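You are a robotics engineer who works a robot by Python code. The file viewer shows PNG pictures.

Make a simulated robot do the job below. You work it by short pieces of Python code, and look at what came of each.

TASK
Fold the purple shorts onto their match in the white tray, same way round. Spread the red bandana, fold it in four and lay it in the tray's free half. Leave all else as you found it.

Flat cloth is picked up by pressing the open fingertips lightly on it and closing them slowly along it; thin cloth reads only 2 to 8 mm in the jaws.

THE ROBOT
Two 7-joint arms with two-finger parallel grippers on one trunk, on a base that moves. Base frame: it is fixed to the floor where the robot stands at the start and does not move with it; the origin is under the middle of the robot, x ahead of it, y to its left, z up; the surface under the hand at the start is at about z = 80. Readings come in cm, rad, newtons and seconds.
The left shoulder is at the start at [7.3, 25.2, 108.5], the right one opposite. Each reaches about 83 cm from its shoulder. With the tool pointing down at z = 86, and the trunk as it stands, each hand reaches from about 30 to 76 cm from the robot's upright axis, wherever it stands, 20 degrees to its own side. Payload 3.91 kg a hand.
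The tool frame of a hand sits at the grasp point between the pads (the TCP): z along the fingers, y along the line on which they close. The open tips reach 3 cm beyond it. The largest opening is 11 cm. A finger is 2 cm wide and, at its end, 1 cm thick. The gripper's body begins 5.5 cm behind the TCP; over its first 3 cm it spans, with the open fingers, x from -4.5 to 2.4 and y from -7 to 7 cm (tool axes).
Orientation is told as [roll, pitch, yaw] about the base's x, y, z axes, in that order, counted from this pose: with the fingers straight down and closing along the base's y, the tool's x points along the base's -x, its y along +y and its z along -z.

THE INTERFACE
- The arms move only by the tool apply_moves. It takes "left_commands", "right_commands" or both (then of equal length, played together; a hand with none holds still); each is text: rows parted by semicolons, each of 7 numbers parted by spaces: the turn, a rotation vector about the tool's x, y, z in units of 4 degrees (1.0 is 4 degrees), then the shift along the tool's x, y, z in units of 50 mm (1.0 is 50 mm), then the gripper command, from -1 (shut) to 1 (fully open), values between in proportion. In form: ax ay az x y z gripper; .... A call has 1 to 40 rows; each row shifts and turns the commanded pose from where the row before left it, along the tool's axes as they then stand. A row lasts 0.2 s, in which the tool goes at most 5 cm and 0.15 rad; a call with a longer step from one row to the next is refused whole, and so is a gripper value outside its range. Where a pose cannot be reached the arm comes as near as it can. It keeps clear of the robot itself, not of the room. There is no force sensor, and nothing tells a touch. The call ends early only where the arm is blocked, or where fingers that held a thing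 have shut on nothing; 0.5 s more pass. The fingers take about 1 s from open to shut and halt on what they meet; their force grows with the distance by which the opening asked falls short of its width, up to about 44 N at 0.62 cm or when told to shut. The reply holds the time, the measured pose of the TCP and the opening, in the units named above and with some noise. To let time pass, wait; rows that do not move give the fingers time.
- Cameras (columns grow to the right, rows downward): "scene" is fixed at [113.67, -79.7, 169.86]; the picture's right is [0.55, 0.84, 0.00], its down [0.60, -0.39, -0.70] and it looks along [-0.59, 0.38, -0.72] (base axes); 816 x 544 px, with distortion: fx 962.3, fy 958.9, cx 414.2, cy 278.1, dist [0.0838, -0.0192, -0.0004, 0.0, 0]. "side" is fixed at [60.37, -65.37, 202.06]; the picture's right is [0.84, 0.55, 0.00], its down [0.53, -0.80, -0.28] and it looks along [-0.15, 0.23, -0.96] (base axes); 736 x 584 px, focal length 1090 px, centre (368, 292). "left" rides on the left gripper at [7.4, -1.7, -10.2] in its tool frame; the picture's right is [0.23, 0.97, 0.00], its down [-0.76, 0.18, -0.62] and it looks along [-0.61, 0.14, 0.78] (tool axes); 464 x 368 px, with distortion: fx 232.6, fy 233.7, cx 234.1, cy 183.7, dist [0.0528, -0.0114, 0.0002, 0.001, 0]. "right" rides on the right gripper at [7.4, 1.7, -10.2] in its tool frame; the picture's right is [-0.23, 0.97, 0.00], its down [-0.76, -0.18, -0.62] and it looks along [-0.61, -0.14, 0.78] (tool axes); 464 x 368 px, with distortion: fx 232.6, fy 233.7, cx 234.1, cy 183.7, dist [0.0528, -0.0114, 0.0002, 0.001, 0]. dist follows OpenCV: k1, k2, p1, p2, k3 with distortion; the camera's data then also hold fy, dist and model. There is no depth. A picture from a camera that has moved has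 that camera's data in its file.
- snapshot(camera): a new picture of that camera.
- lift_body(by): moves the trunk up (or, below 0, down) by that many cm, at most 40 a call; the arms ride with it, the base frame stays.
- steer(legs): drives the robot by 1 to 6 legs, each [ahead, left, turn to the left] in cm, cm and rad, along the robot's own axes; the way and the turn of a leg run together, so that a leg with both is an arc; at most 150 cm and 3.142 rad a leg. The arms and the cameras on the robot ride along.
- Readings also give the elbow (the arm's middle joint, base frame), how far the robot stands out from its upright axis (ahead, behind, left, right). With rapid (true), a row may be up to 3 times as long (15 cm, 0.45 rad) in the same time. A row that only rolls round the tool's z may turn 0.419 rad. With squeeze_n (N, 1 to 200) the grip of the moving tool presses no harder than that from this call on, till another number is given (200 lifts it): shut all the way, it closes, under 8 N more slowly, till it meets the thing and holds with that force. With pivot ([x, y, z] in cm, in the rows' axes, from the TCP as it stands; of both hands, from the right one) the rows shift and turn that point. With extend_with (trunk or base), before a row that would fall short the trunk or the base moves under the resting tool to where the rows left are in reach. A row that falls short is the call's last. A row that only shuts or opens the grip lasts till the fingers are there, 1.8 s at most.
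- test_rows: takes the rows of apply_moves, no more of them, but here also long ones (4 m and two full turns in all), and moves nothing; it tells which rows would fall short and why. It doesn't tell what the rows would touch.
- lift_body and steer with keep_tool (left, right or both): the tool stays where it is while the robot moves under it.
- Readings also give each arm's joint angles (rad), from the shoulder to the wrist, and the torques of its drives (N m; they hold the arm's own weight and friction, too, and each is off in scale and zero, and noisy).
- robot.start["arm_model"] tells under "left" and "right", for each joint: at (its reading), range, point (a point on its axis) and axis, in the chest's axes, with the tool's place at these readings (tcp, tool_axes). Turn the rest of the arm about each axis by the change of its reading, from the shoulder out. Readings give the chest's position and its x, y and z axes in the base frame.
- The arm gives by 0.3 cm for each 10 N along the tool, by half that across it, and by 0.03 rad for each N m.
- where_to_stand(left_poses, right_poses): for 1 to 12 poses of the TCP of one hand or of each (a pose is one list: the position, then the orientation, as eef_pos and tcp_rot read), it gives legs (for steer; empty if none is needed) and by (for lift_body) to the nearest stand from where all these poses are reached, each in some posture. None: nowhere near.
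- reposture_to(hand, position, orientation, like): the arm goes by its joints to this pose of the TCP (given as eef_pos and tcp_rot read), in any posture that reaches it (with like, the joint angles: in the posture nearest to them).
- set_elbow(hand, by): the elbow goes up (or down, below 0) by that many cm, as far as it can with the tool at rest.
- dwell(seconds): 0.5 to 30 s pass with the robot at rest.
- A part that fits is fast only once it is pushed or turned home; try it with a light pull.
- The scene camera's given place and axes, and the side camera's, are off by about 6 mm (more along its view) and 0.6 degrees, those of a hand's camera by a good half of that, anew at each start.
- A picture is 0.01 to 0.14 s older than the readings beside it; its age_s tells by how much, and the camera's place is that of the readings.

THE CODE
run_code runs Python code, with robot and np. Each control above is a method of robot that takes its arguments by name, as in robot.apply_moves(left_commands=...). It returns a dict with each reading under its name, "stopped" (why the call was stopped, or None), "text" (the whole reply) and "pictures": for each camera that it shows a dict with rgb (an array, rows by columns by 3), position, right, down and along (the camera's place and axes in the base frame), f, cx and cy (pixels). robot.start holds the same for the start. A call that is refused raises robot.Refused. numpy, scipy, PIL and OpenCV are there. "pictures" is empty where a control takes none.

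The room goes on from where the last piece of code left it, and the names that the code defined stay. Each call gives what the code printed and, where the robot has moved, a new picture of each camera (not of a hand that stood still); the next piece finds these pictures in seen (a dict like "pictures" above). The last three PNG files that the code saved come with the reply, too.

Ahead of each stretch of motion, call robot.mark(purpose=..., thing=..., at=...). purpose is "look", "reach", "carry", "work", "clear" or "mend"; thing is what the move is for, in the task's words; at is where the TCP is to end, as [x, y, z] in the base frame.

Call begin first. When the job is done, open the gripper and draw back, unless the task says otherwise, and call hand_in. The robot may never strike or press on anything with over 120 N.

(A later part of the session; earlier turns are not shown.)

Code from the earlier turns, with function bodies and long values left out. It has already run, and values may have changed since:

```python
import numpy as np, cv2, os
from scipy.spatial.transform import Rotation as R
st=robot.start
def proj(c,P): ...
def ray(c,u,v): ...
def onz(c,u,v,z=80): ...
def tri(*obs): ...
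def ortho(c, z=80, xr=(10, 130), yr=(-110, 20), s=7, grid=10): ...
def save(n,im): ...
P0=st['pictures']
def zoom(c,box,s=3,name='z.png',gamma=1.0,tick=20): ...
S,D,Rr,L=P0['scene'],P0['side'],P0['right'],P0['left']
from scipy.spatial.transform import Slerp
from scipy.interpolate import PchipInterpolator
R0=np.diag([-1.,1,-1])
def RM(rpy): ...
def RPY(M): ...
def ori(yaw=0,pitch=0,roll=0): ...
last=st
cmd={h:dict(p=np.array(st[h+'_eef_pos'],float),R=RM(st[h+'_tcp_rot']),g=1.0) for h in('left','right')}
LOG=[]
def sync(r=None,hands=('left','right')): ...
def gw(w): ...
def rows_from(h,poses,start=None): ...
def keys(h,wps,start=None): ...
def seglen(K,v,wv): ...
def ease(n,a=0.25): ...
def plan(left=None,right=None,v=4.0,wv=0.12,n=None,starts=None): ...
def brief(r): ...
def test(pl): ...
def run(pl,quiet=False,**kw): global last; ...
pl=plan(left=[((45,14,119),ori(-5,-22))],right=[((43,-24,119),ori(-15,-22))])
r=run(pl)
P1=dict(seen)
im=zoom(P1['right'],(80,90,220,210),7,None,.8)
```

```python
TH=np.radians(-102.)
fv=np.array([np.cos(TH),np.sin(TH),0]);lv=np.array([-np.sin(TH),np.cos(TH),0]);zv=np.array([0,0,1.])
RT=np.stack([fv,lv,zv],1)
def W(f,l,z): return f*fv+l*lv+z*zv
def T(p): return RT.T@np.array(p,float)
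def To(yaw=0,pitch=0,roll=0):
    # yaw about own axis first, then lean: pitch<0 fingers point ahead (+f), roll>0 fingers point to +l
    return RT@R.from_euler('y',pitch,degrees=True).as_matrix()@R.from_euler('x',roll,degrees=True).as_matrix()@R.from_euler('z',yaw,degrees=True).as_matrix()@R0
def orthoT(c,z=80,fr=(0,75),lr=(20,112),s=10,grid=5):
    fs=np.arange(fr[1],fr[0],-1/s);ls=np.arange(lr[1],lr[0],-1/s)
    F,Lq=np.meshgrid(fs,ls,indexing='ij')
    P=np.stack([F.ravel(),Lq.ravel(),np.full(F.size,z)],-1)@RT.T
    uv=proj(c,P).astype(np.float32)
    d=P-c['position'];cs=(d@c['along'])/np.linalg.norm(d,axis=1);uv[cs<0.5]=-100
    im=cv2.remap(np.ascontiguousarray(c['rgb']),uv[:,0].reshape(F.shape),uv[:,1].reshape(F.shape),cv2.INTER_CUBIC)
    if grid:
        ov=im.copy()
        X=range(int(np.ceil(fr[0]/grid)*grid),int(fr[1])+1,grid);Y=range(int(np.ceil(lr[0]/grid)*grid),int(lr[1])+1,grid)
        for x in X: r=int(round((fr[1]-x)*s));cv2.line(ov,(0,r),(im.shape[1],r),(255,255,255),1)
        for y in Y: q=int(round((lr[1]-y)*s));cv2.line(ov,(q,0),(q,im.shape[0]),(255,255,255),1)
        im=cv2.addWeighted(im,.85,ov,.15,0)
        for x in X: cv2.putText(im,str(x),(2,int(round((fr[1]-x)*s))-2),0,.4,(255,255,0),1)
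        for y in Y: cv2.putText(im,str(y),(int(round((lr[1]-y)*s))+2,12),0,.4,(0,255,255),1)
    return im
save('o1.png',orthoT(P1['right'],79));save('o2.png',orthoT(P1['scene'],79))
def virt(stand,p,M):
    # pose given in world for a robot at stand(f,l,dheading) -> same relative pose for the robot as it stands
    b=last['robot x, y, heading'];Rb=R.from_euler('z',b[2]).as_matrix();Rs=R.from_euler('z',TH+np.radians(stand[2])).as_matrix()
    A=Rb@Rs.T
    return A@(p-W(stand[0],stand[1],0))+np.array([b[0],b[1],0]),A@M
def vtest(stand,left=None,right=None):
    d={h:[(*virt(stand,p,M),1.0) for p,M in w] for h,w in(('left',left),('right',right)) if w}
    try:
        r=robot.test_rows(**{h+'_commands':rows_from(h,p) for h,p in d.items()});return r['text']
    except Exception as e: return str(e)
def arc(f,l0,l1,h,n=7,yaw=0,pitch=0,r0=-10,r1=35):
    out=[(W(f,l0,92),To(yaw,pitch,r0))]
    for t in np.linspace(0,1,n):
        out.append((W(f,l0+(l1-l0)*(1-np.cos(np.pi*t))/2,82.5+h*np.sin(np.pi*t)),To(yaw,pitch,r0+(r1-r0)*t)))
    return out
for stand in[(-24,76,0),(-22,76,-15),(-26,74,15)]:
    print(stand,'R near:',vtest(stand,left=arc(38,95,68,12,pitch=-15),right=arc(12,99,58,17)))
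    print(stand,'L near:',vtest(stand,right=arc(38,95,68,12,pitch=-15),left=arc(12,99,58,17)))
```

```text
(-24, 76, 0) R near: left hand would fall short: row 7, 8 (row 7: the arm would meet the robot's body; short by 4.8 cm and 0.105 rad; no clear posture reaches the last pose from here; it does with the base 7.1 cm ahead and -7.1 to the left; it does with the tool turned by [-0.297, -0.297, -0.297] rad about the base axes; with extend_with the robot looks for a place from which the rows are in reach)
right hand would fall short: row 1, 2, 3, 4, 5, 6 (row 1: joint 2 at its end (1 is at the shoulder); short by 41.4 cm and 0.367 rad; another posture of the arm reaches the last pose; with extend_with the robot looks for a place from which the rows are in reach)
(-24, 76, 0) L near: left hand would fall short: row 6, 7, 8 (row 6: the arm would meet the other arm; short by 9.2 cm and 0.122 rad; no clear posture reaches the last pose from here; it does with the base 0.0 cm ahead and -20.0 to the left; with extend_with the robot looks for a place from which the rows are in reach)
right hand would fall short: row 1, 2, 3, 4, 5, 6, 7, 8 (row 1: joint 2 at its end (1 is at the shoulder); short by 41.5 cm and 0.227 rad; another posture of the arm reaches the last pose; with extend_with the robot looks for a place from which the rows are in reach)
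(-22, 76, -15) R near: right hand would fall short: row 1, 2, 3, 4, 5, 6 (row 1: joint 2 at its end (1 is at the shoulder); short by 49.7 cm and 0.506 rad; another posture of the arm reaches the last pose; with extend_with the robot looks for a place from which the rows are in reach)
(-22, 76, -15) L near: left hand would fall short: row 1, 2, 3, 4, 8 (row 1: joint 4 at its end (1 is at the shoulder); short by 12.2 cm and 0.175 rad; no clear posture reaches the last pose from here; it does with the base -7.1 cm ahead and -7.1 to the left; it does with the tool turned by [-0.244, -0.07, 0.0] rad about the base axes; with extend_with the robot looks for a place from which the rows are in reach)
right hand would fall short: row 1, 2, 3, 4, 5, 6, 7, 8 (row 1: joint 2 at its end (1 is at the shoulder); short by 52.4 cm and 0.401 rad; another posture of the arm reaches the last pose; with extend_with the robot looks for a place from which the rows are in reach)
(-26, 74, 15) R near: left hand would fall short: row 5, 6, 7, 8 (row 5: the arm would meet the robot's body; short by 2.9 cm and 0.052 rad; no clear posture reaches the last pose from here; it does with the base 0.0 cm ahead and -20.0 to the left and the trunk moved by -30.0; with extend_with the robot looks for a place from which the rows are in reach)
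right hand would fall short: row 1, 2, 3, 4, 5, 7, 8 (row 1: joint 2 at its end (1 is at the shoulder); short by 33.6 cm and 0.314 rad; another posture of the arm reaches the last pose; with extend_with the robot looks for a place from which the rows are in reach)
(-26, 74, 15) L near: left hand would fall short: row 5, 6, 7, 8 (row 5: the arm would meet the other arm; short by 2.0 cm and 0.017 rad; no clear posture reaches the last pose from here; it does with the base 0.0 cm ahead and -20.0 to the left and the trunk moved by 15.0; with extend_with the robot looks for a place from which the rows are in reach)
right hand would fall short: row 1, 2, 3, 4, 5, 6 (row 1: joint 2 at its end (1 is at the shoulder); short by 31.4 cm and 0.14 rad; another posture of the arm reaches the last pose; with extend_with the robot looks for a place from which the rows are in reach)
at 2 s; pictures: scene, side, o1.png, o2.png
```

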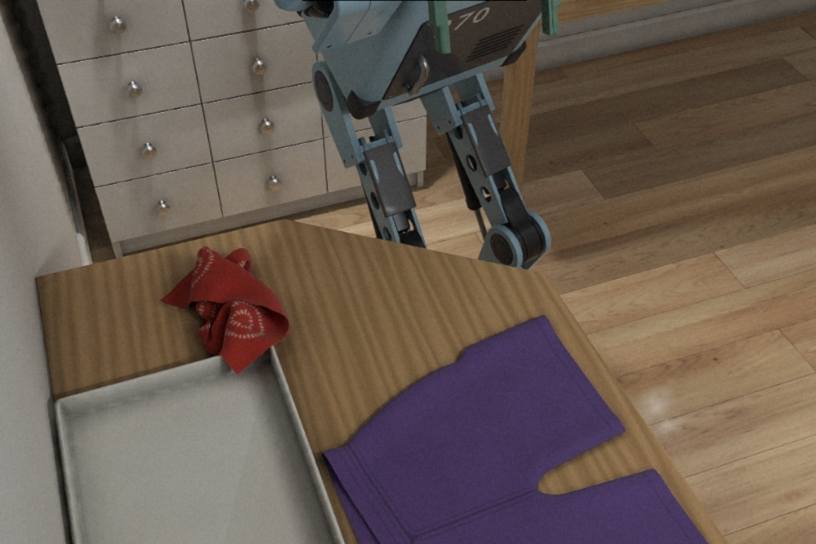

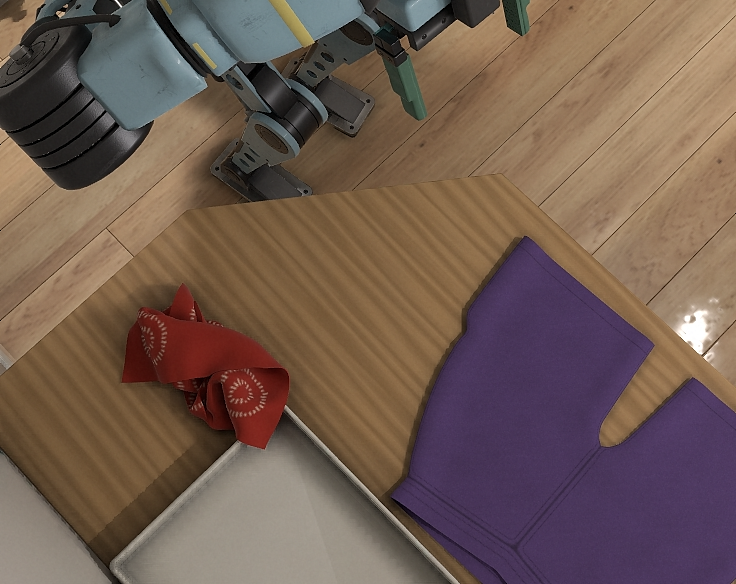

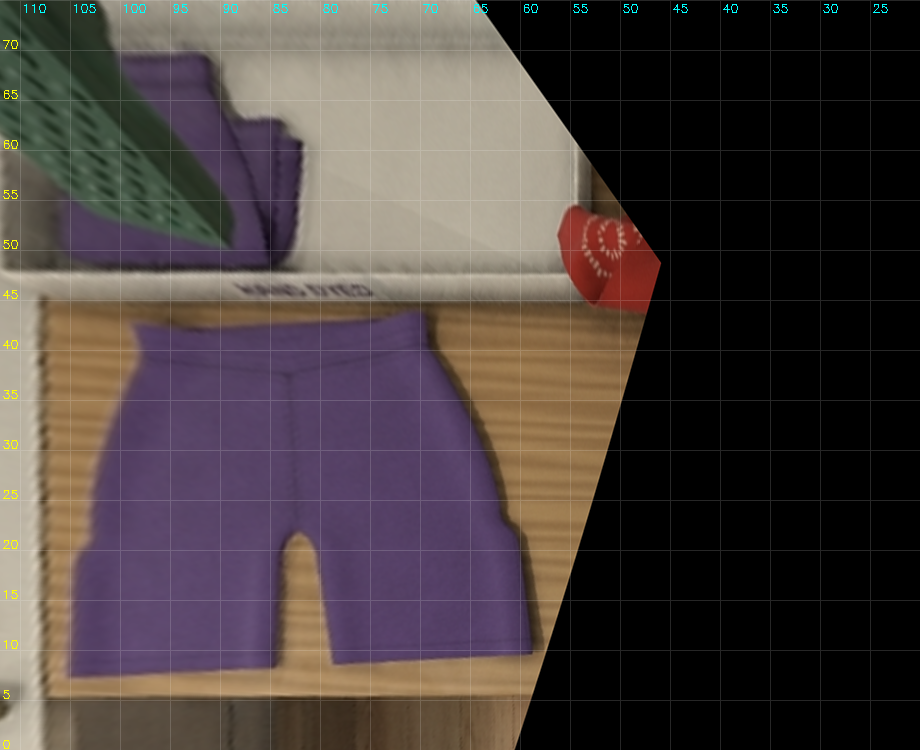

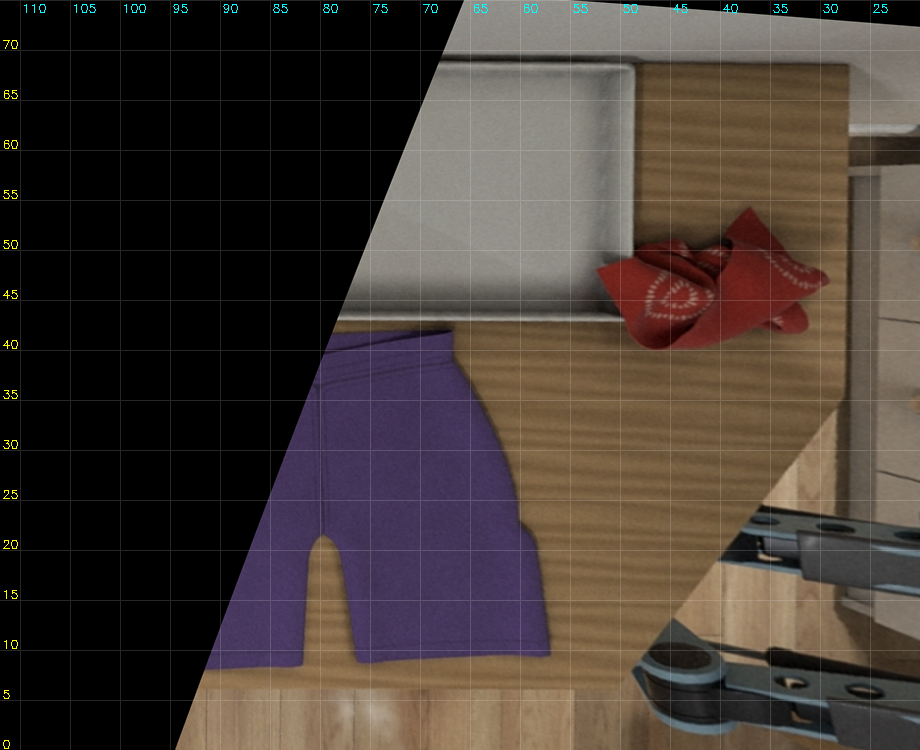

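```python
from scipy.optimize import least_squares
AM={h:{k:np.array(v) for k,v in st['arm_model'][h].items()} for h in('left','right')}
def rotm(a,t):
    K=np.array([[0,-a[2],a[1]],[a[2],0,-a[0]],[-a[1],a[0],0]]);return np.eye(3)+np.sin(t)*K+(1-np.cos(t))*K@K
for h in AM: AM[h]['axis']=AM[h]['axis']/np.linalg.norm(AM[h]['axis'],axis=1)[:,None]
def fk(h,q):
    m=AM[h];Rc=np.eye(3);t=np.zeros(3);pts=[];axs=[]
    for i in range(7):
        pts.append(Rc@m['point'][i]+t);axs.append(Rc@m['axis'][i])
        Ri=rotm(m['axis'][i],q[i]-m['at'][i]);t=t+Rc@(m['point'][i]-Ri@m['point'][i]);Rc=Rc@Ri
    return Rc@m['tcp']+t,Rc@m['tool_axes'].T,np.array(pts),np.array(axs)
def chest(r=None):
    r=r or last;return np.array(r['chest position']),np.array(r['chest axes']).T
cp,cR=chest()
for h in AM:
    p,M,pts,_=fk(h,last[h+'_joint angles']);print(h,cp+cR@p,np.degrees(RPY(cR@M)),(cp+pts@cR.T).round(1))
    print(np.linalg.norm(pts[3]-pts[1]),np.linalg.norm(pts[5]-pts[3]),np.linalg.norm(p-pts[5]))
def ik(h,p,M,q0,it=60,mid=0.02):
    lo,hi=AM[h]['range'][:,0]+.04,AM[h]['range'][:,1]-.04;q=np.clip(np.array(q0,float),lo,hi);c=(lo+hi)/2
    for i in range(it):
        P,N,pts,ax=fk(h,q);e=np.r_[(p-P)/30,R.from_matrix(M@N.T).as_rotvec()]
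        J=np.vstack([np.cross(ax,P-pts).T/30,ax.T]);Ji=J.T@np.linalg.inv(J@J.T+1e-3*np.eye(6))
        u=(q-c)/(hi-lo)*2;dq=Ji@e+(np.eye(7)-Ji@J)@(-mid*10*u**5)*(i<it-15)
        dq*=min(1,.3/max(np.abs(dq).max(),1e-9));q=np.clip(q+dq,lo,hi)
        if i>=it-15 and np.linalg.norm(e)<1e-3:break
    P,N,pts,ax=fk(h,q)
    return q,np.linalg.norm(p-P)+30*R.from_matrix(M@N.T).magnitude(),pts
print(robot.where_to_stand(left_poses=[[*W(38,97,83),*RPY(To(0,-15))],[*W(38,69,83),*RPY(To(0,-15,30))]],right_poses=[[*W(12,101,83),*RPY(To(0,0))],[*W(12,60,83),*RPY(To(0,0,30))]]))
print(robot.where_to_stand(right_poses=[[*W(38,97,83),*RPY(To(0,-15))],[*W(38,69,83),*RPY(To(0,-15,30))]],left_poses=[[*W(12,101,83),*RPY(To(0,0))],[*W(12,60,83),*RPY(To(0,0,30))]]))
print(T(tri((S,515,240),(D,352,25))[0]),tri((S,515,240),(D,352,25)),tri((S,423,75),(D,270,60)))
```

```text
left [ 44.99513835  14.07052056 118.99366242] [ -0.20824267 -21.95756694  -4.97946239] [[  7.3  18.2 108.5]
 [  7.3  25.2 108.5]
 [ 14.5  30.9 112.4]
 [ 32.2  41.9 123.2]
 [ 35.7  33.9 128.6]
 [ 37.9  14.8 136.6]
 [ 40.   14.6 131.5]]
33.41541456812393 30.86237692285804 18.995628472164967
right [ 42.99332996 -23.97512869 119.07120635] [-1.95055163e-02 -2.19377267e+01 -1.51439112e+01] [[  7.3 -18.2 108.5]
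 [  7.3 -25.2 108.5]
 [ 11.4 -32.7 113.6]
 [ 22.8 -48.2 127.1]
 [ 28.3 -40.8 131.6]
 [ 36.1 -22.1 136.7]
 [ 38.1 -22.7 131.6]]
33.4144764497173 30.869145037365254 19.00413993845644
{'stopped': None, 'text': 'legs: None\nby: None', 'legs': None, 'by': None, 'pictures': {}}
{'stopped': None, 'text': 'legs: None\nby: None', 'legs': None, 'by': None, 'pictures': {}}
[-15.20697013   2.14173465  34.85903888] (array([ 5.25663948, 14.42936967, 34.85903888]), [0.741308856268844, 0.7413088562688185]) (array([ 21.11112923, -21.10227621,  95.84434615]), [2.590482331924003, 2.590482331924004])
at 2 s; pictures: scene, side
```

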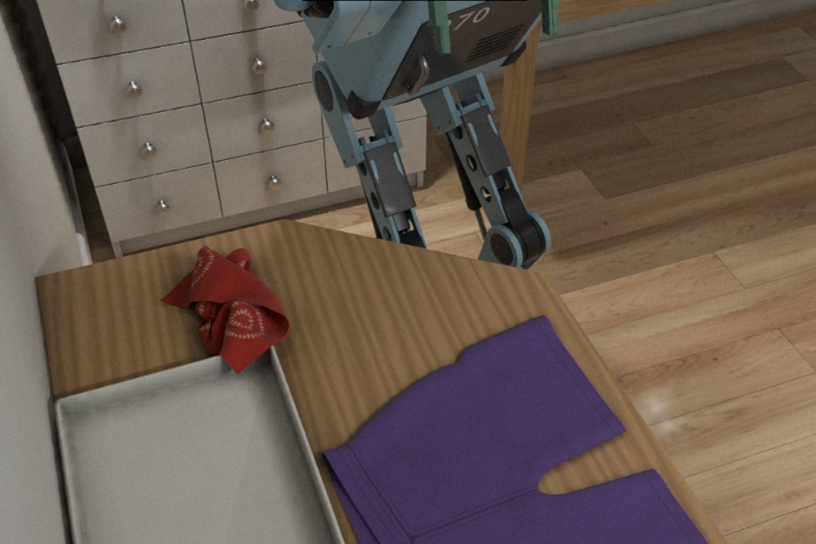

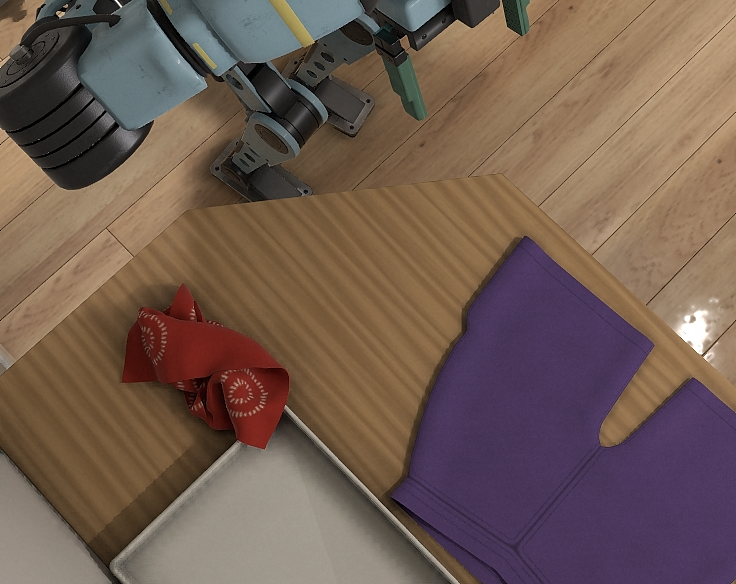

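```python
def leg_to(f,l,dh,r=None):
    b=(r or last)['robot x, y, heading'];g=W(f,l,0)[:2]-np.array(b[:2]);th=(TH+np.radians(dh)-b[2]+np.pi)%(2*np.pi)-np.pi
    a=-(b[2]+th/2);v=np.array([[np.cos(a),-np.sin(a)],[np.sin(a),np.cos(a)]])@g
    v*= (th/2)/np.sin(th/2) if abs(th)>1e-4 else 1
    return [float(v[0]),float(v[1]),float(th)]
def standT(r=None):
    b=(r or last)['robot x, y, heading'];p=T([b[0],b[1],0]);return p[:2].round(2),round(np.degrees(b[2]-TH),2)
def steer(legs,**kw):
    global last
    r=robot.steer(legs=legs,**kw);last=r;LOG.append(r);sync(r);brief(r);print(standT(),[T(r[h+'_eef_pos']).round(2) for h in cmd]);return r
lg=leg_to(-22,62,42);print(lg)
robot.mark(purpose='reach',thing='purple shorts',at=[float(x) for x in W(26,73,119)])
r=steer([lg])
```

```text
[54.28194613614507, 42.17675445005256, -1.0451975511965976]
t 6.9 stopped: None base [65.93, 10.44, -1.023] chest [68.63, 5.63, 109.5]
  left [101.09, -20.69, 119.02] [ -0.1 -22.  -63.7] w 11.0 err [0. 0. 0.] q [2.611, 0.609, -1.267, 1.871, -1.347, 1.859, -1.909] elb [118.3, 4.7, 123.2]
  right [67.56, -38.76, 119.03] [  0.1 -21.9 -73.7] w 11.0 err [0. 0. 0.] q [-0.136, 2.29, 1.419, 1.97, 1.941, -1.751, 1.351] elb [36.29, -34.11, 127.1]
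(array([-23.92,  62.32]), np.float64(43.39)) [array([ -0.78, 103.18, 119.02]), array([ 23.87,  74.14, 119.03])]
at 7 s; pictures: scene, right, left, side
```

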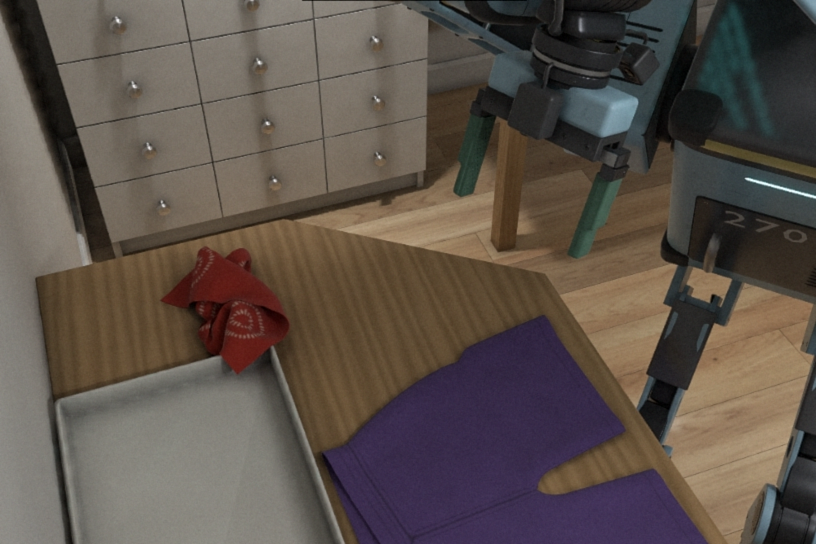

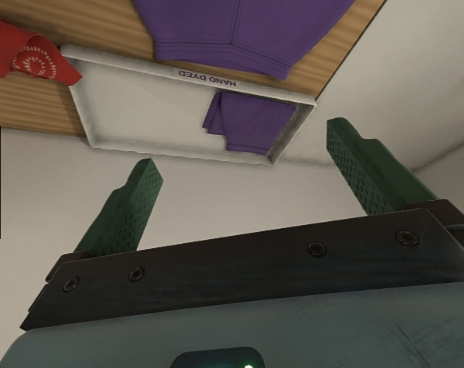

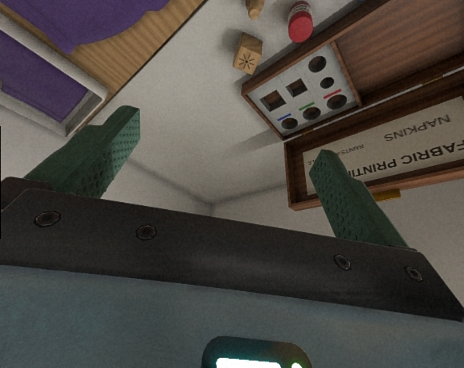

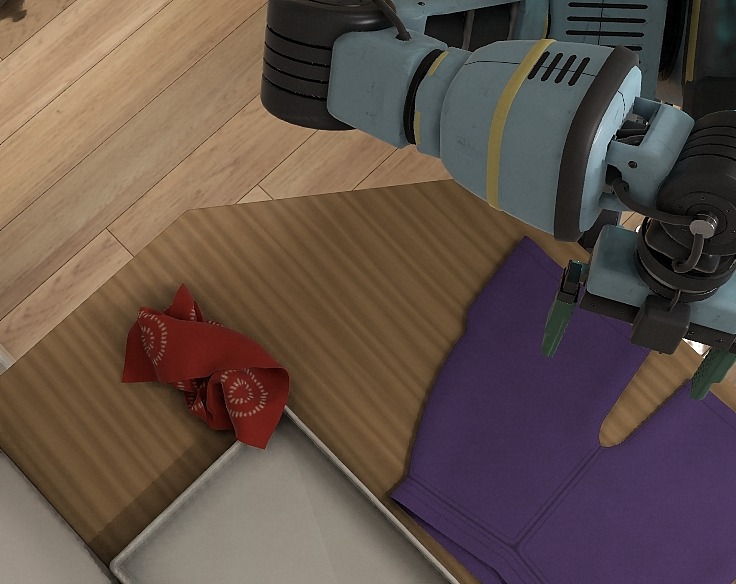

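```python
def snap(cam,n=4):
    ps=[robot.snapshot(camera=cam)['pictures'][cam] for i in range(n)]
    c=dict(ps[-1]);c['rgb']=np.mean([p['rgb'] for p in ps],0).round().astype(np.uint8)
    for k in('position','right','down','along'): c[k]=np.mean([p[k] for p in ps],0)
    return c
P2={k:snap(k,5) for k in('right','left')};P2['scene']=seen['scene'];P2['side']=seen['side']
zoom(P2['right'],(140,30,330,180),6,'a.png',.7,10)
zoom(P2['left'],(0,0,180,150),6,'b.png',.6,10)
save('o1.png',orthoT(P2['right'],80,(25,75),(45,112),14))
```

```text
at 7 s; pictures: a.png, b.png, o1.png
```

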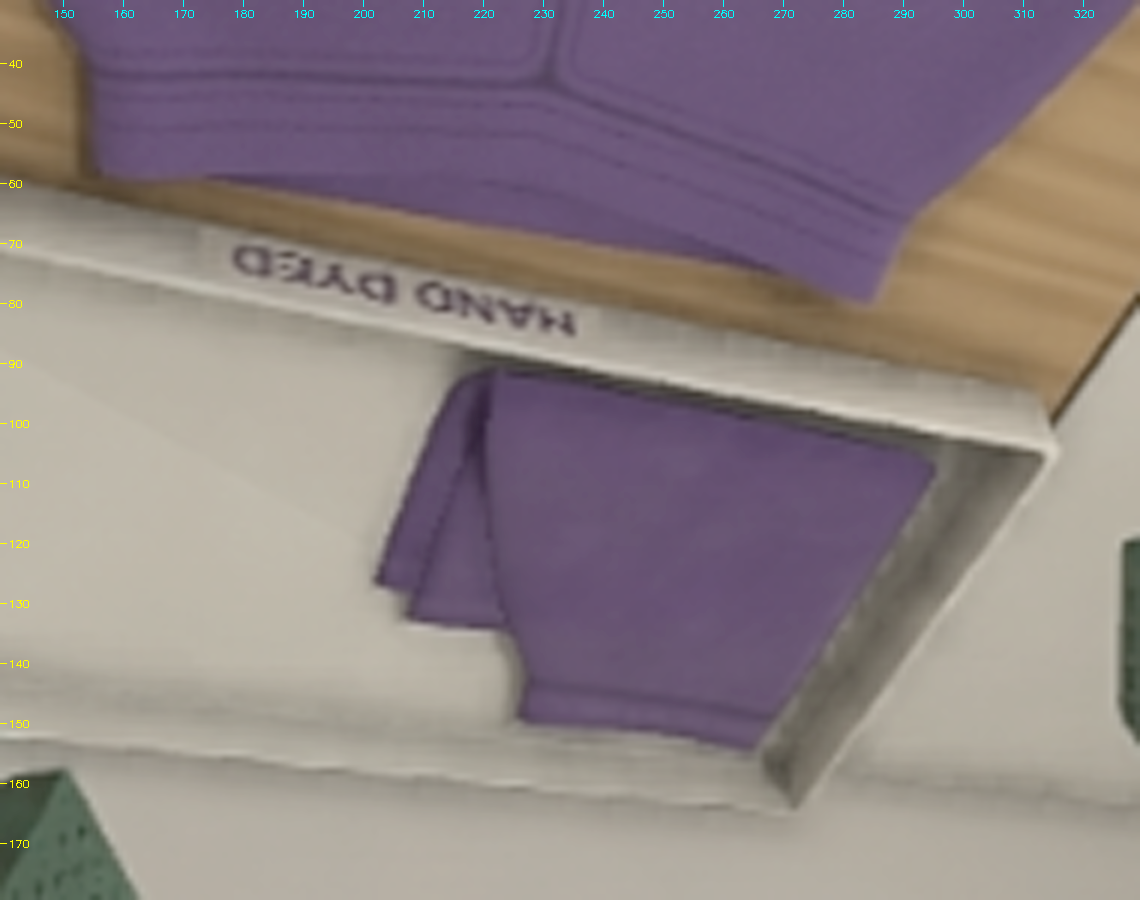

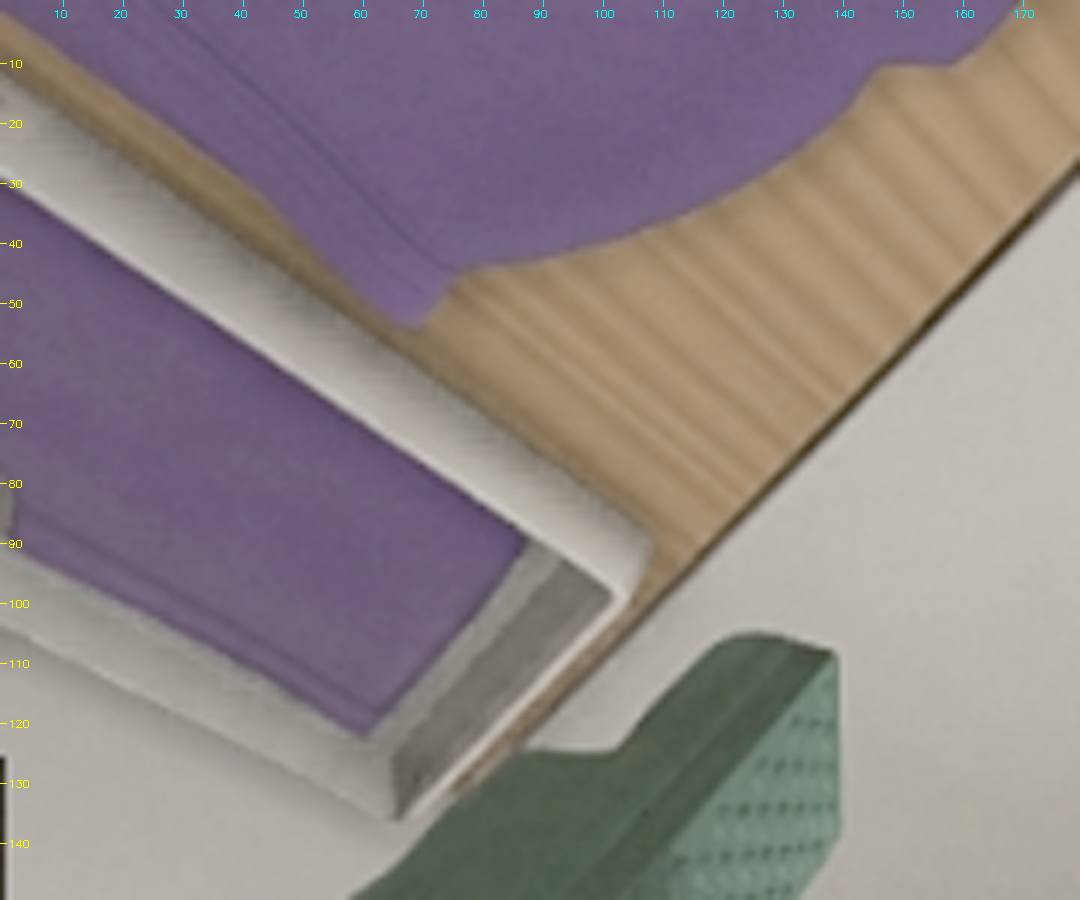

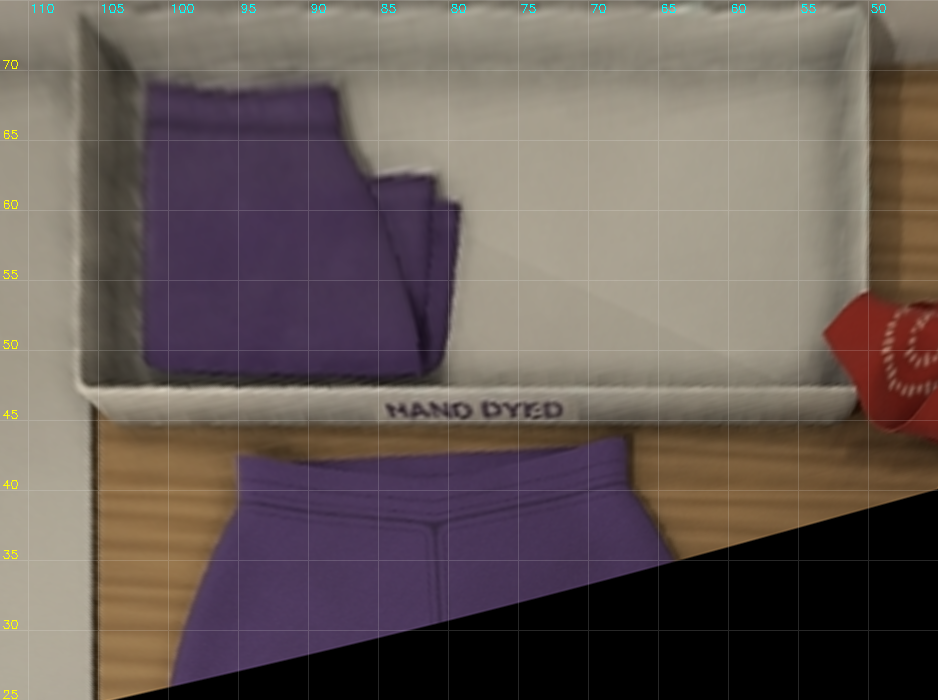

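```python
PIC={'S0':P0['scene'],'D0':P0['side'],'R0':P0['right'],'L0':P0['left'],'S1':P1['scene'],'D1':P1['side'],'R1':P1['right'],'L1':P1['left'],'S2':P2['scene'],'D2':P2['side'],'R2':P2['right'],'L2':P2['left']}
def tiles(items,r=10,s=9,name='t.png',cols=6,gamma=.7):
    ts=[]
    for lab,k,u,v in items:
        c=PIC[k] if isinstance(k,str) else k
        M=np.array([[s,0,-(u-r)*s],[0,s,-(v-r)*s]],float)
        t=cv2.warpAffine(np.ascontiguousarray(c['rgb']),M,(2*r*s,2*r*s),flags=cv2.INTER_CUBIC)
        t=np.ascontiguousarray((255*(t/255.)**gamma).astype(np.uint8))
        m=r*s
        for a,b in(((m-25,m),(m-6,m)),((m+6,m),(m+25,m)),((m,m-25),(m,m-6)),((m,m+6),(m,m+25))): cv2.line(t,a,b,(0,255,0),1)
        cv2.putText(t,'%s %s %.1f,%.1f'%(lab,k if isinstance(k,str) else '',u,v),(2,12),0,.4,(255,255,0),1);t[-1]=0;t[:,-1]=0;ts.append(t)
    while len(ts)%cols: ts.append(np.zeros_like(ts[0]))
    save(name,np.vstack([np.hstack(ts[i:i+cols]) for i in range(0,len(ts),cols)]))
OBS=[('wR','S1',323,452),('wR','D1',391,497),('wR','R0',227,215),('wR','R1',129,107),('wR','R2',156,59),
('wL','R1',186.5,168),('wL','R2',284,80),('wL','L2',68,54),
('j','S1',410,537),('j','D1',515,546),('j','R1',179,136.5),('j','R2',231,44),
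('hR','S1',545,316),('hR','D1',526,236),('hR','R1',259,8),('hR','R0',431,166),('hR','L0',79,110),
('iR','S1',625,430),('iR','D1',654,345),('iR','R1',276,97),
('iL','S1',655,469),('iL','D1',694,378),('iL','R1',280,114),('iL','L1',72,85),
('hL','R1',287,157),('hL','L1',88,130),
('tc','S1',543,274),('tc','D1',501,173),('tc','L0',121,68),
('tc2','S1',287,220),('tc2','D1',188,210),
('trA','S1',57,402),('trA','D1',112,567),('trA','R0',33,153),('trA','R2',90,146),
('trB','R1',189,188),('trB','R2',314,105),('trB','L2',102,99),
('trC','R2',272,164),('trC','L2',66,136),
('bA','S1',162,300),('bA','D1',121,382),('bA','R0',99.5,17),
('bB','S1',237,373),('bB','D1',264,449),('bB','R2',82,77),
('m1','R2',226,150),('m1','R1',103.5,174),('m2','R2',265,154.5),('m2','L2',60,122.5),
('m3','R2',202,126.5),('m3','R1',104.5,152.5),('m4','R2',207,132.5),('m4','R1',103.5,157)]
tiles(OBS[:30],name='t1.png');tiles(OBS[30:],name='t2.png')
```

```text
at 7 s; pictures: t1.png, t2.png
```

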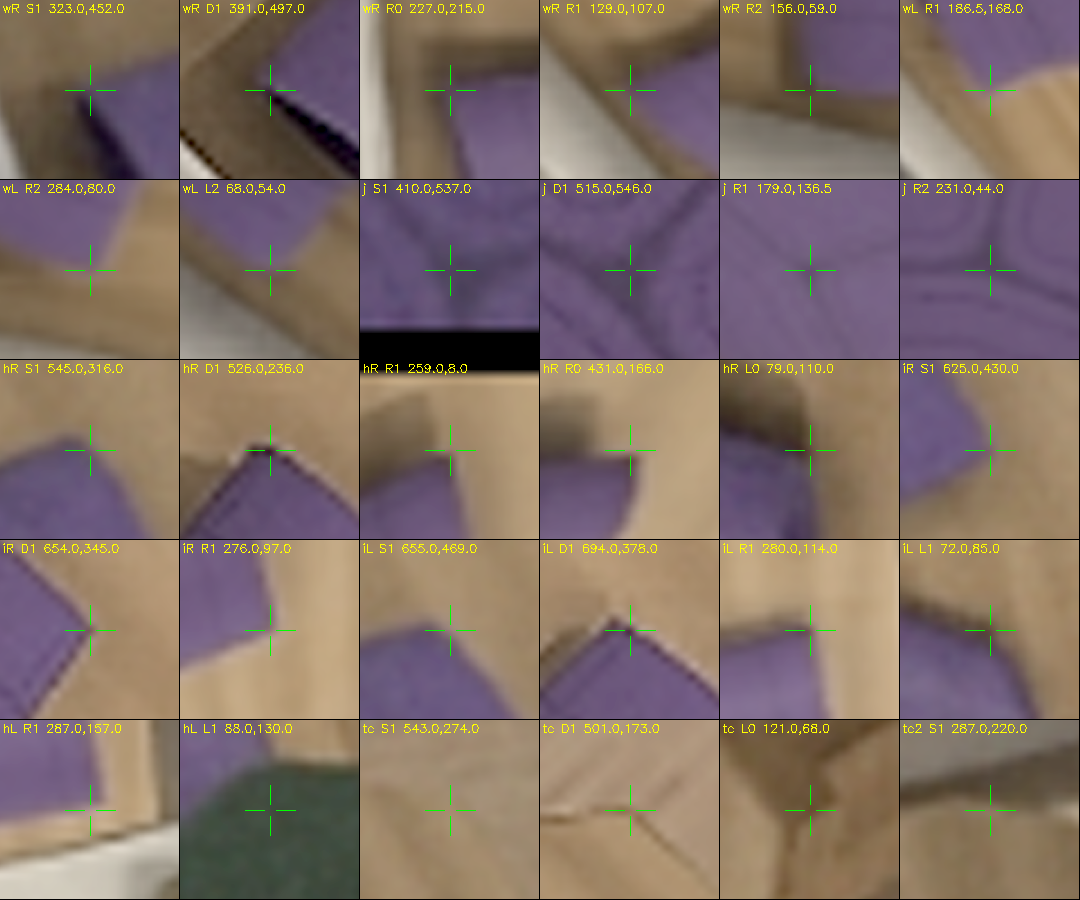

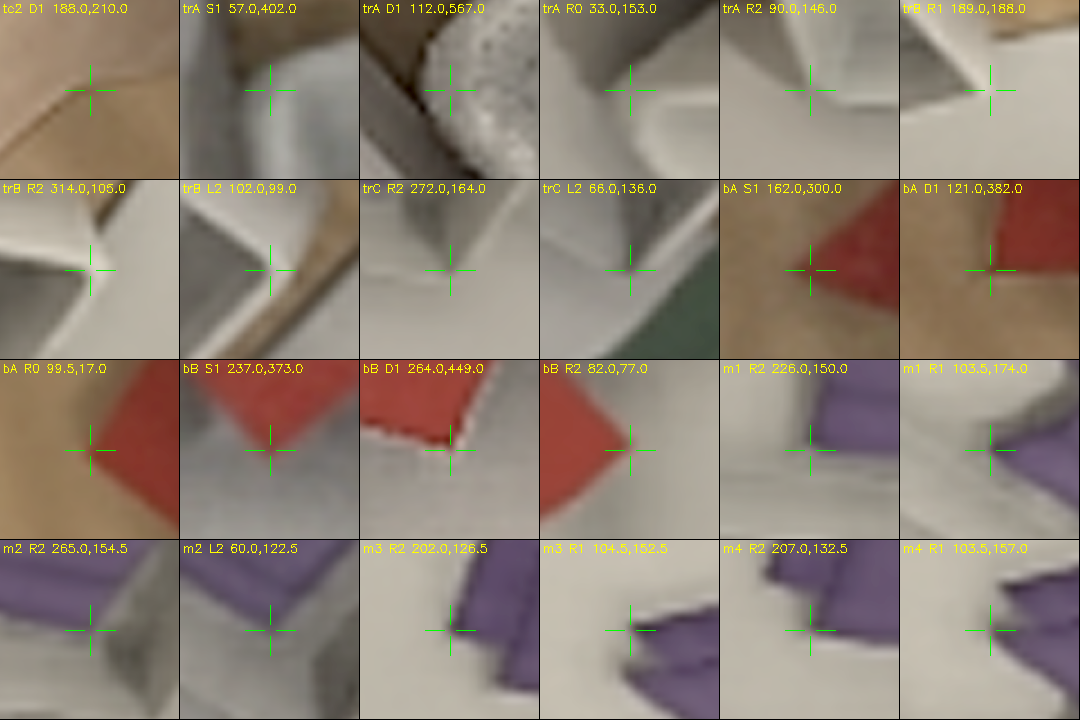

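```python
def pose(r,h): return np.array(r[h+'_eef_pos'],float),RM(r[h+'_tcp_rot'])
RD={'0':st,'1':LOG[0],'2':LOG[1]}
def tipc(r,h,sg,x=0,y=.5,z=3):
    p,M=pose(r,h);return p+M@np.array([x,sg*(r[h+'_grip_width']/2+y),z])
items=[]
for k,h in[('S0','right'),('S0','left'),('D0','right'),('D0','left'),('S1','right'),('D1','right'),('S2','right'),('D2','right'),('R2','right'),('L2','left')]:
    for sg in(-1,1):
        uv=proj(PIC[k],tipc(RD[k[1]],h,sg))[0]
        H,Wd=PIC[k]['rgb'].shape[:2]
        if 0<uv[0]<Wd and 0<uv[1]<H: items.append((h[0]+str(sg),k,*uv))
tiles(items,r=24,s=5,cols=5,name='t1.png')
```

```text
at 7 s; pictures: t1.png
```

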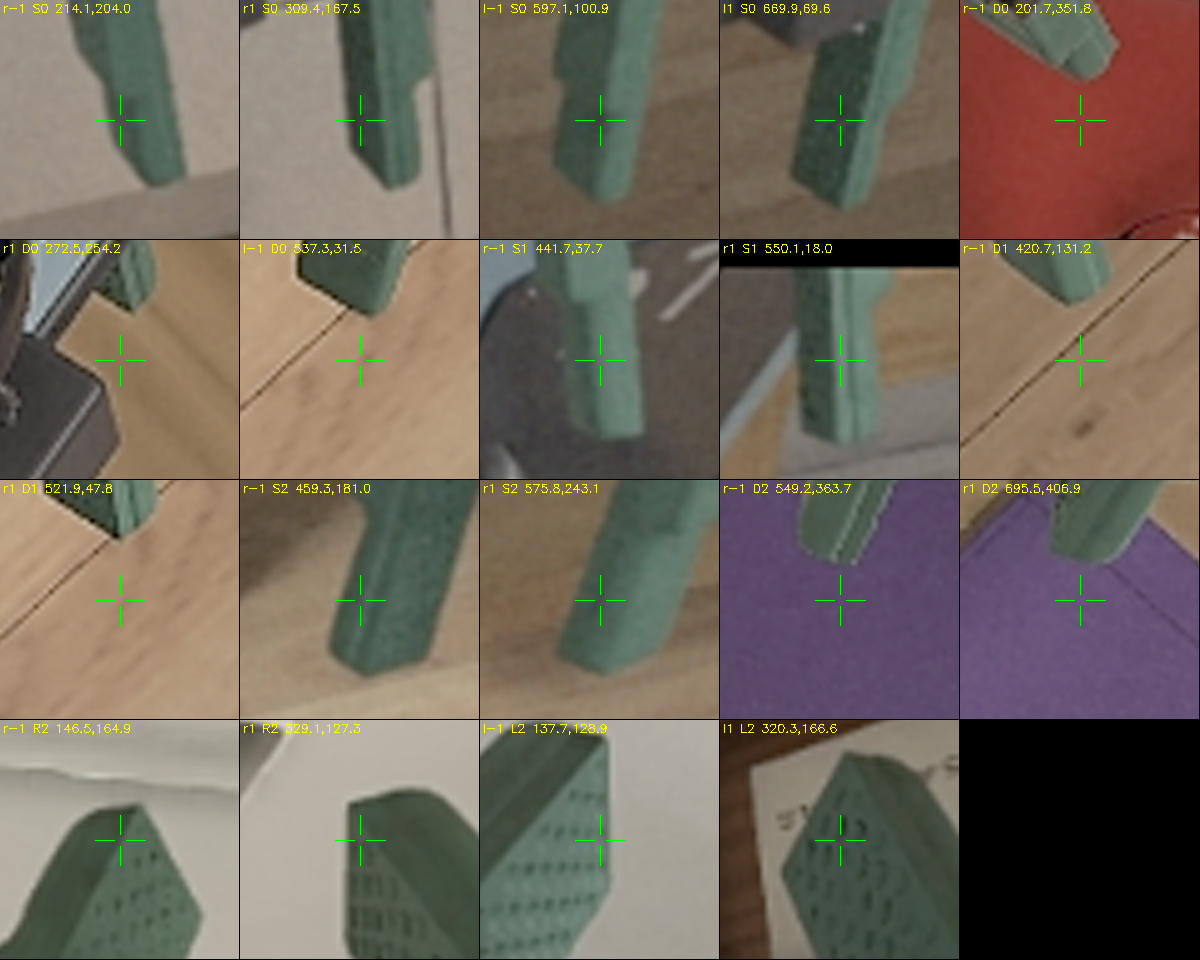

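```python
OBS=[('wR','S1',321.6,452.8),('wR','D1',390.5,497),('wR','R0',226.7,213.5),('wR','R1',128,106.5),('wR','R2',156,59.3),
('wL','R1',186.3,168.7),('wL','R2',284.3,80.3),('wL','L2',68,54.5),
('j','S1',411,538.5),('j','D1',515.3,546),('j','R1',179,136.3),('j','R2',231,44),
('hR','S1',544.5,314.8),('hR','D1',525.6,235.8),('hR','R1',259,8.3),('hR','R0',432,166.5),('hL0','L0',79,110),
('iR','S1',625.3,430.6),('iR','D1',654.3,345),('iR','R1',276.3,97.3),
('iL','S1',654.2,468.3),('iL','D1',693.3,377.3),('iL','R1',280.5,114),
('tc','S1',543.5,273.3),('tc','D1',501,173),('tc','L0',120,68),
('tc2','S1',288,219.7),('tc2','D1',188,209.3),
('trA','S1',57,402),('trA','D1',112,567),('trA','R0',33,153.5),('trA','R2',92,146.5),
('trB','R1',189,188),('trB','R2',314.8,105),('trB','L2',102.8,99),
('trC','R2',272,164),('trC','L2',66,136),
('bA','S1',160,300.3),('bA','D1',121,382.3),('bA','R0',99.2,17.5),
('bB','S1',237,373.7),('bB','D1',264.3,449),('bB','R2',82.3,77),
('m1','R2',226,150),('m1','R1',103.5,174),('m2','R2',265,154.5),('m2','L2',60,122.5),
('m3','R2',202,126.5),('m3','R1',104.5,152.5),('m4','R2',207,132.5),('m4','R1',103.5,157)]
OBS=[o for o in OBS if o[0]!='hL0']
KN=[]
for k,h,sg,du,dv,sd in[('S0','right',-1,5.6,8.1,3),('S0','right',1,4.8,8.6,3),('S0','left',-1,-1.9,12,3),('S0','left',1,-2.8,13.6,3),('D0','right',-1,0,-14.4,4),('D0','left',-1,-2.4,-15,4),('S1','right',-1,1.2,12.2,3.5),('S1','right',1,-.4,13.6,3.5),('D1','right',-1,-2,-17,4),('D1','right',1,-4.4,-19,5),('S2','right',-1,3.8,10.4,4),('S2','right',1,1.6,10.4,4),('D2','right',-1,-1,-13,4),('D2','right',1,2.4,-13,4)]:
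    p=tipc(RD[k[1]],h,sg);uv=proj(PIC[k],p)[0];KN.append((p,k,uv[0]+du,uv[1]+dv,sd))
for k,h,sg,x,u,v in[('R2','right',-1,1,150.5,157.9),('R2','right',-1,-1,162.9,179.9),('R2','right',1,1,326.7,119.9),('R2','right',1,-1,326.1,146.3),('L2','left',-1,1,139.3,108.3),('L2','left',-1,-1,139.9,138.9),('L2','left',1,1,321.5,149.2),('L2','left',1,-1,308.7,173.2)]:
    KN.append((tipc(RD['2'],h,sg,x,0),k,u,v,1.5))
def corr(c,d):
    c=dict(c);A=np.stack([c['right'],c['down'],c['along']],1);U,_,Vt=np.linalg.svd(A);A=U@Vt
    c['position']=np.array(c['position'])+A@d[:3];A=A@R.from_rotvec(d[3:6]).as_matrix()
    c['right'],c['down'],c['along']=A.T;return c
def bundle(OBS,KN,zc=()):
    names=sorted({o[0] for o in OBS});hk=sorted({o[1] for o in OBS if o[1][0] in'RL'})
    X0=np.array([tri(*[(PIC[k],u,v) for n,k,u,v in OBS if n==nm])[0] for nm in names])
    def unpack(x):
        cal={c:x[6*i:6*i+6] for i,c in enumerate('SDRL')};pe={k:x[24+6*i:30+6*i] for i,k in enumerate(hk)}
        return cal,pe,x[24+6*len(hk):].reshape(-1,3)
    def res(x):
        cal,pe,X=unpack(x);C={k:corr(PIC[k],cal[k[0]]+pe.get(k,0)) for k in{o[1] for o in OBS}};out=[]
        for n,k,u,v in OBS: out+=list((proj(C[k],X[names.index(n)])[0]-[u,v])/(0.6 if k[0] in'RL' else 1.))
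        for p,k,u,v,sd in KN: out+=list((proj(corr(PIC[k],cal[k[0]]),p)[0]-[u,v])/sd)
        for c in'SD': out+=list(cal[c]/np.array([.5,.5,.9,.008,.008,.008]))
        for c in'RL': out+=list(cal[c]/np.array([.25,.25,.4,.005,.005,.005]))
        for k in hk: out+=list(pe[k]/np.array([.2,.2,.2,.004,.004,.004]))
        for n,z,sd in zc: out.append((X[names.index(n),2]-z)/sd)
        return np.array(out)
    s=least_squares(res,np.r_[np.zeros(24+6*len(hk)),X0.ravel()],loss='soft_l1',x_scale='jac')
    cal,pe,X=unpack(s.x);rr=res(s.x)
    print('cost',s.cost,[(OBS[i//2][:2],round(rr[i],1)) for i in range(2*len(OBS)) if abs(rr[i])>1.8]);print('KN',rr[2*len(OBS):2*len(OBS)+2*len(KN)].round(1))
    for c in cal: print(c,cal[c][:3].round(2),np.degrees(cal[c][3:]).round(2))
    for n,x in zip(names,X): print(n,T(x).round(2))
    return cal,pe,dict(zip(names,X))
CAL,PE,PTS=bundle(OBS,KN)
KEY={'scene':'S','side':'D','right':'R','left':'L'}
def cc(name,c=None): return corr(c if c is not None else seen[name],CAL[KEY[name]])
```

```text
cost 22.73933833434996 []
KN [ 0.3  0.  -0.1  0.1  0.6 -0.4  0.5 -0.7 -0.5 -0.   0.  -0.6  0.4  0.2
  0.2 -0.1  0.   0.2  0.5  0.3 -0.5 -0.  -0.8 -0.2  0.1 -0.8 -0.8 -0.9
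  0.4 -0.7  0.6  0.5 -1.  -0.5 -0.8  1.6  0.4 -0.1  0.5  0.6  0.1 -0.6
 -0.5  0.3]
S [-0.03 -0.22 -1.96] [ 0.33 -0.13 -0.21]
D [-0.21  0.08  0.28] [-0.76  0.21  0.24]
R [-0.27 -0.25  0.  ] [ 0.38 -0.09  0.22]
L [0.18 0.2  0.59] [ 0.02 -0.16 -0.14]
bA [54.91 36.8  80.13]
bB [48.63 53.81 81.83]
hR [ 9.75 57.18 80.57]
iL [ 8.53 82.02 80.32]
iR [ 8.91 76.43 80.29]
j [36.56 80.54 80.11]
m1 [66.07 87.11 80.91]
m2 [66.26 99.97 80.88]
m3 [58.34 78.57 80.65]
m4 [60.19 80.25 80.61]
tc [ 5.56 49.33 79.12]
tc2 [35.25 26.25 79.  ]
trA [68.55 51.72 83.15]
trB [ 44.01 103.04  83.  ]
trC [ 68.15 102.88  82.85]
wL [40.75 93.89 81.09]
wR [42.42 67.18 80.47]
at 7 s; pictures: none, as the robot has not moved
```

```python
def PC(k): return corr(PIC[k],CAL[k[0]]+PE.get(k,0))
a=orthoT(PC('R1'),80.3,(0,72),(48,110),10);b=orthoT(PC('R2'),80.7,(0,72),(48,110),10);save('o1.png',np.hstack([a,b]))
a=orthoT(PC('D1'),80.3,(0,72),(25,95),10);b=orthoT(PC('L2'),80.7,(0,72),(70,125),10);save('o2.png',np.hstack([a,b]))
print(T(onz(PC('R1'),288.3,157,80.4)))
```

```text
[  7.86660364 101.71850642  80.4       ]
at 7 s; pictures: o1.png, o2.png
```

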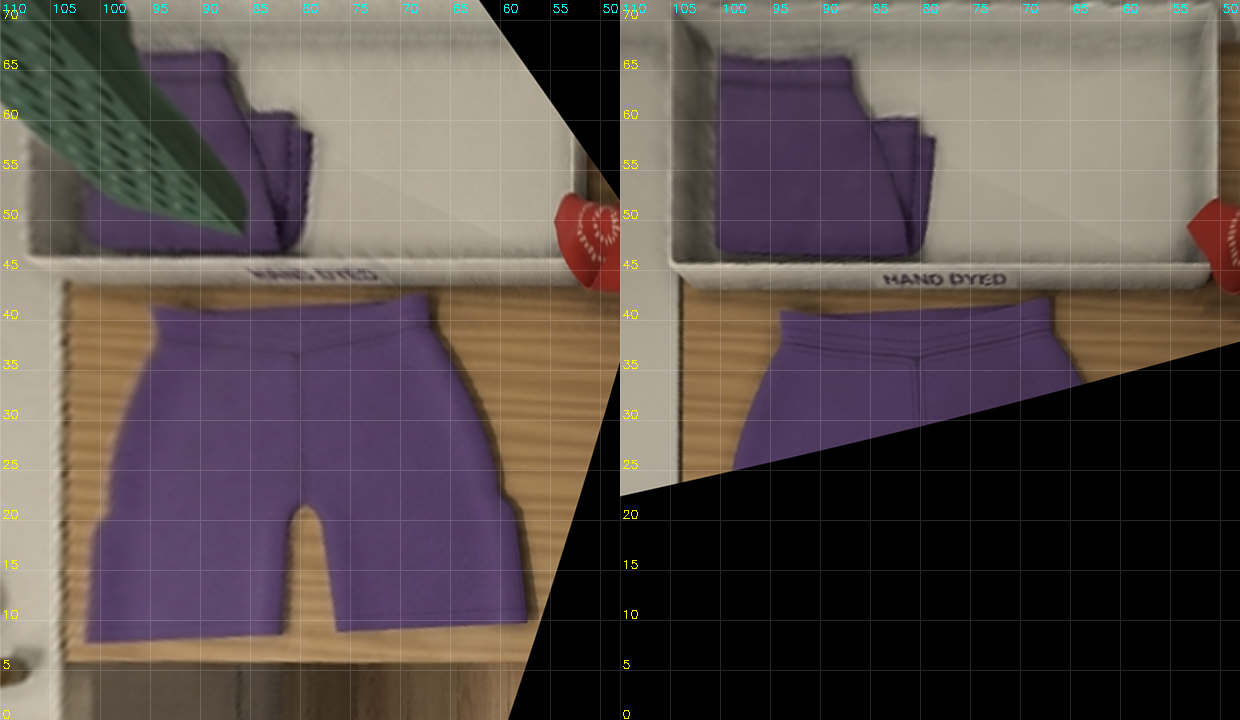

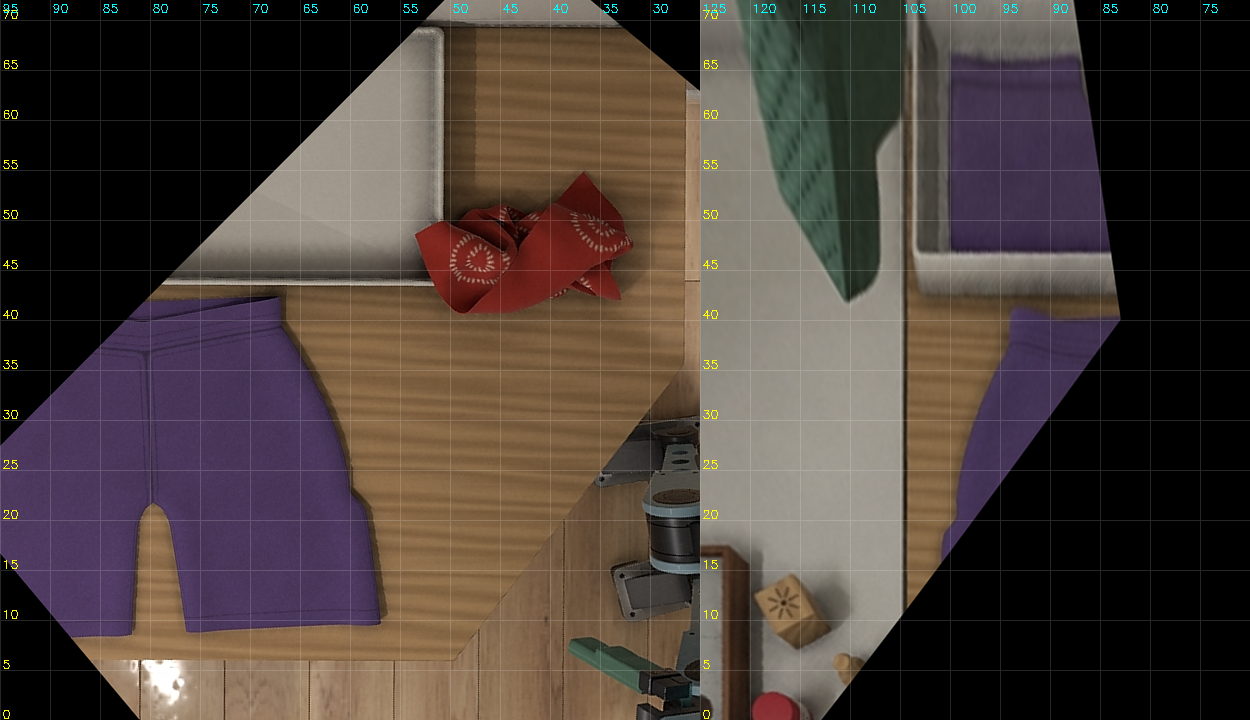

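```python
def toC(p,M,stand=None,r=None):
    if stand is not None: p,M=virt(stand,p,M)
    cp,cR=chest(r);return cR.T@(p-cp),cR.T@M
def sols(h,p,M,stand=None,n=30,seed=0):
    rg=np.random.default_rng(seed);out=[];pc,Mc=toC(p,M,stand);cp,cR=chest()
    for i in range(n):
        q,e,pts=ik(h,pc,Mc,rg.uniform(AM[h]['range'][:,0],AM[h]['range'][:,1])*.8)
        if e<.2 and all(np.abs(q-o).max()>.5 for o,_ in out): out.append((q,T(cp+cR@pts[3])))
    return out
for q,e in sols('right',W(38,92.5,95),To(0,-8)): print(q.round(2),e.round(1))
print()
for q,e in sols('right',W(38,92.5,82.3),To(0,-8)): print(q.round(2),e.round(1))
print()
for q,e in sols('left',W(13,64.4,83),To(0,0,25),(-23,42,43)): print(q.round(2),e.round(1))
for sb in(40,44,48):
    print(sb,vtest((-23.9,sb,43.4),left=[(W(11.5,82,100),To(0,0,10)),(W(12.5,70,93),To(0,0,20)),(W(13,64.4,83),To(0,0,25))]))
print(vtest((-23.9,62.3,43.4),left=[(W(11.5,99.6,93),To(0,0,0)),(W(11.5,99.6,82.3),To(0,0,0)),(W(11.5,94,94),To(0,0,0)),(W(11.5,82,100),To(0,0,10))]))
```

```text
[ 2.23  0.43 -1.62  1.13 -1.61  1.6  -1.68] [ 29.1  62.3 112.1]
[ 1.96  0.37 -1.09  1.13  1.11 -1.86  1.39] [ 28.5  63.7 105.2]
[ 2.22  0.43 -1.6   1.13  1.52 -1.61  1.46] [ 29.1  62.3 111.9]

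[ 1.98  0.42 -1.56  1.12 -1.8   1.46 -1.67] [ 29.   62.5 104.3]
[ 1.44 -0.18  0.08  1.12 -0.29 -1.91  0.73] [14.9 71.9 90.5]
[ 1.49 -0.36  0.41  1.12  2.48  1.82 -2.6 ] [11.3 75.3 92.4]
[ 1.9   0.41 -1.42  1.12  1.24 -1.53  1.45] [ 28.7  62.4 102.5]
[ 1.48  0.09 -0.38  1.12  0.26 -1.92  1.04] [20.8 67.2 91.2]

[ 2.19 -0.22 -1.89  1.58 -1.71  1.61 -2.08] [ -5.8 100.1 110.3]
[ 2.15 -0.2  -1.85  1.58  1.38 -1.66  1.05] [ -6.  100.5 108.9]
40 every row is in reach
44 every row is in reach
48 left hand would fall short: row 3 (row 3: the arm would meet the robot's body; short by 4.8 cm and 0.035 rad; no clear posture reaches the last pose from here; it does with the base -7.1 cm ahead and -7.1 to the left; it does with the tool turned by [0.052, 0.262, 0.0] rad about the base axes; with extend_with the robot looks for a place from which the rows are in reach)
every row is in reach
at 7 s; pictures: scene, side
```

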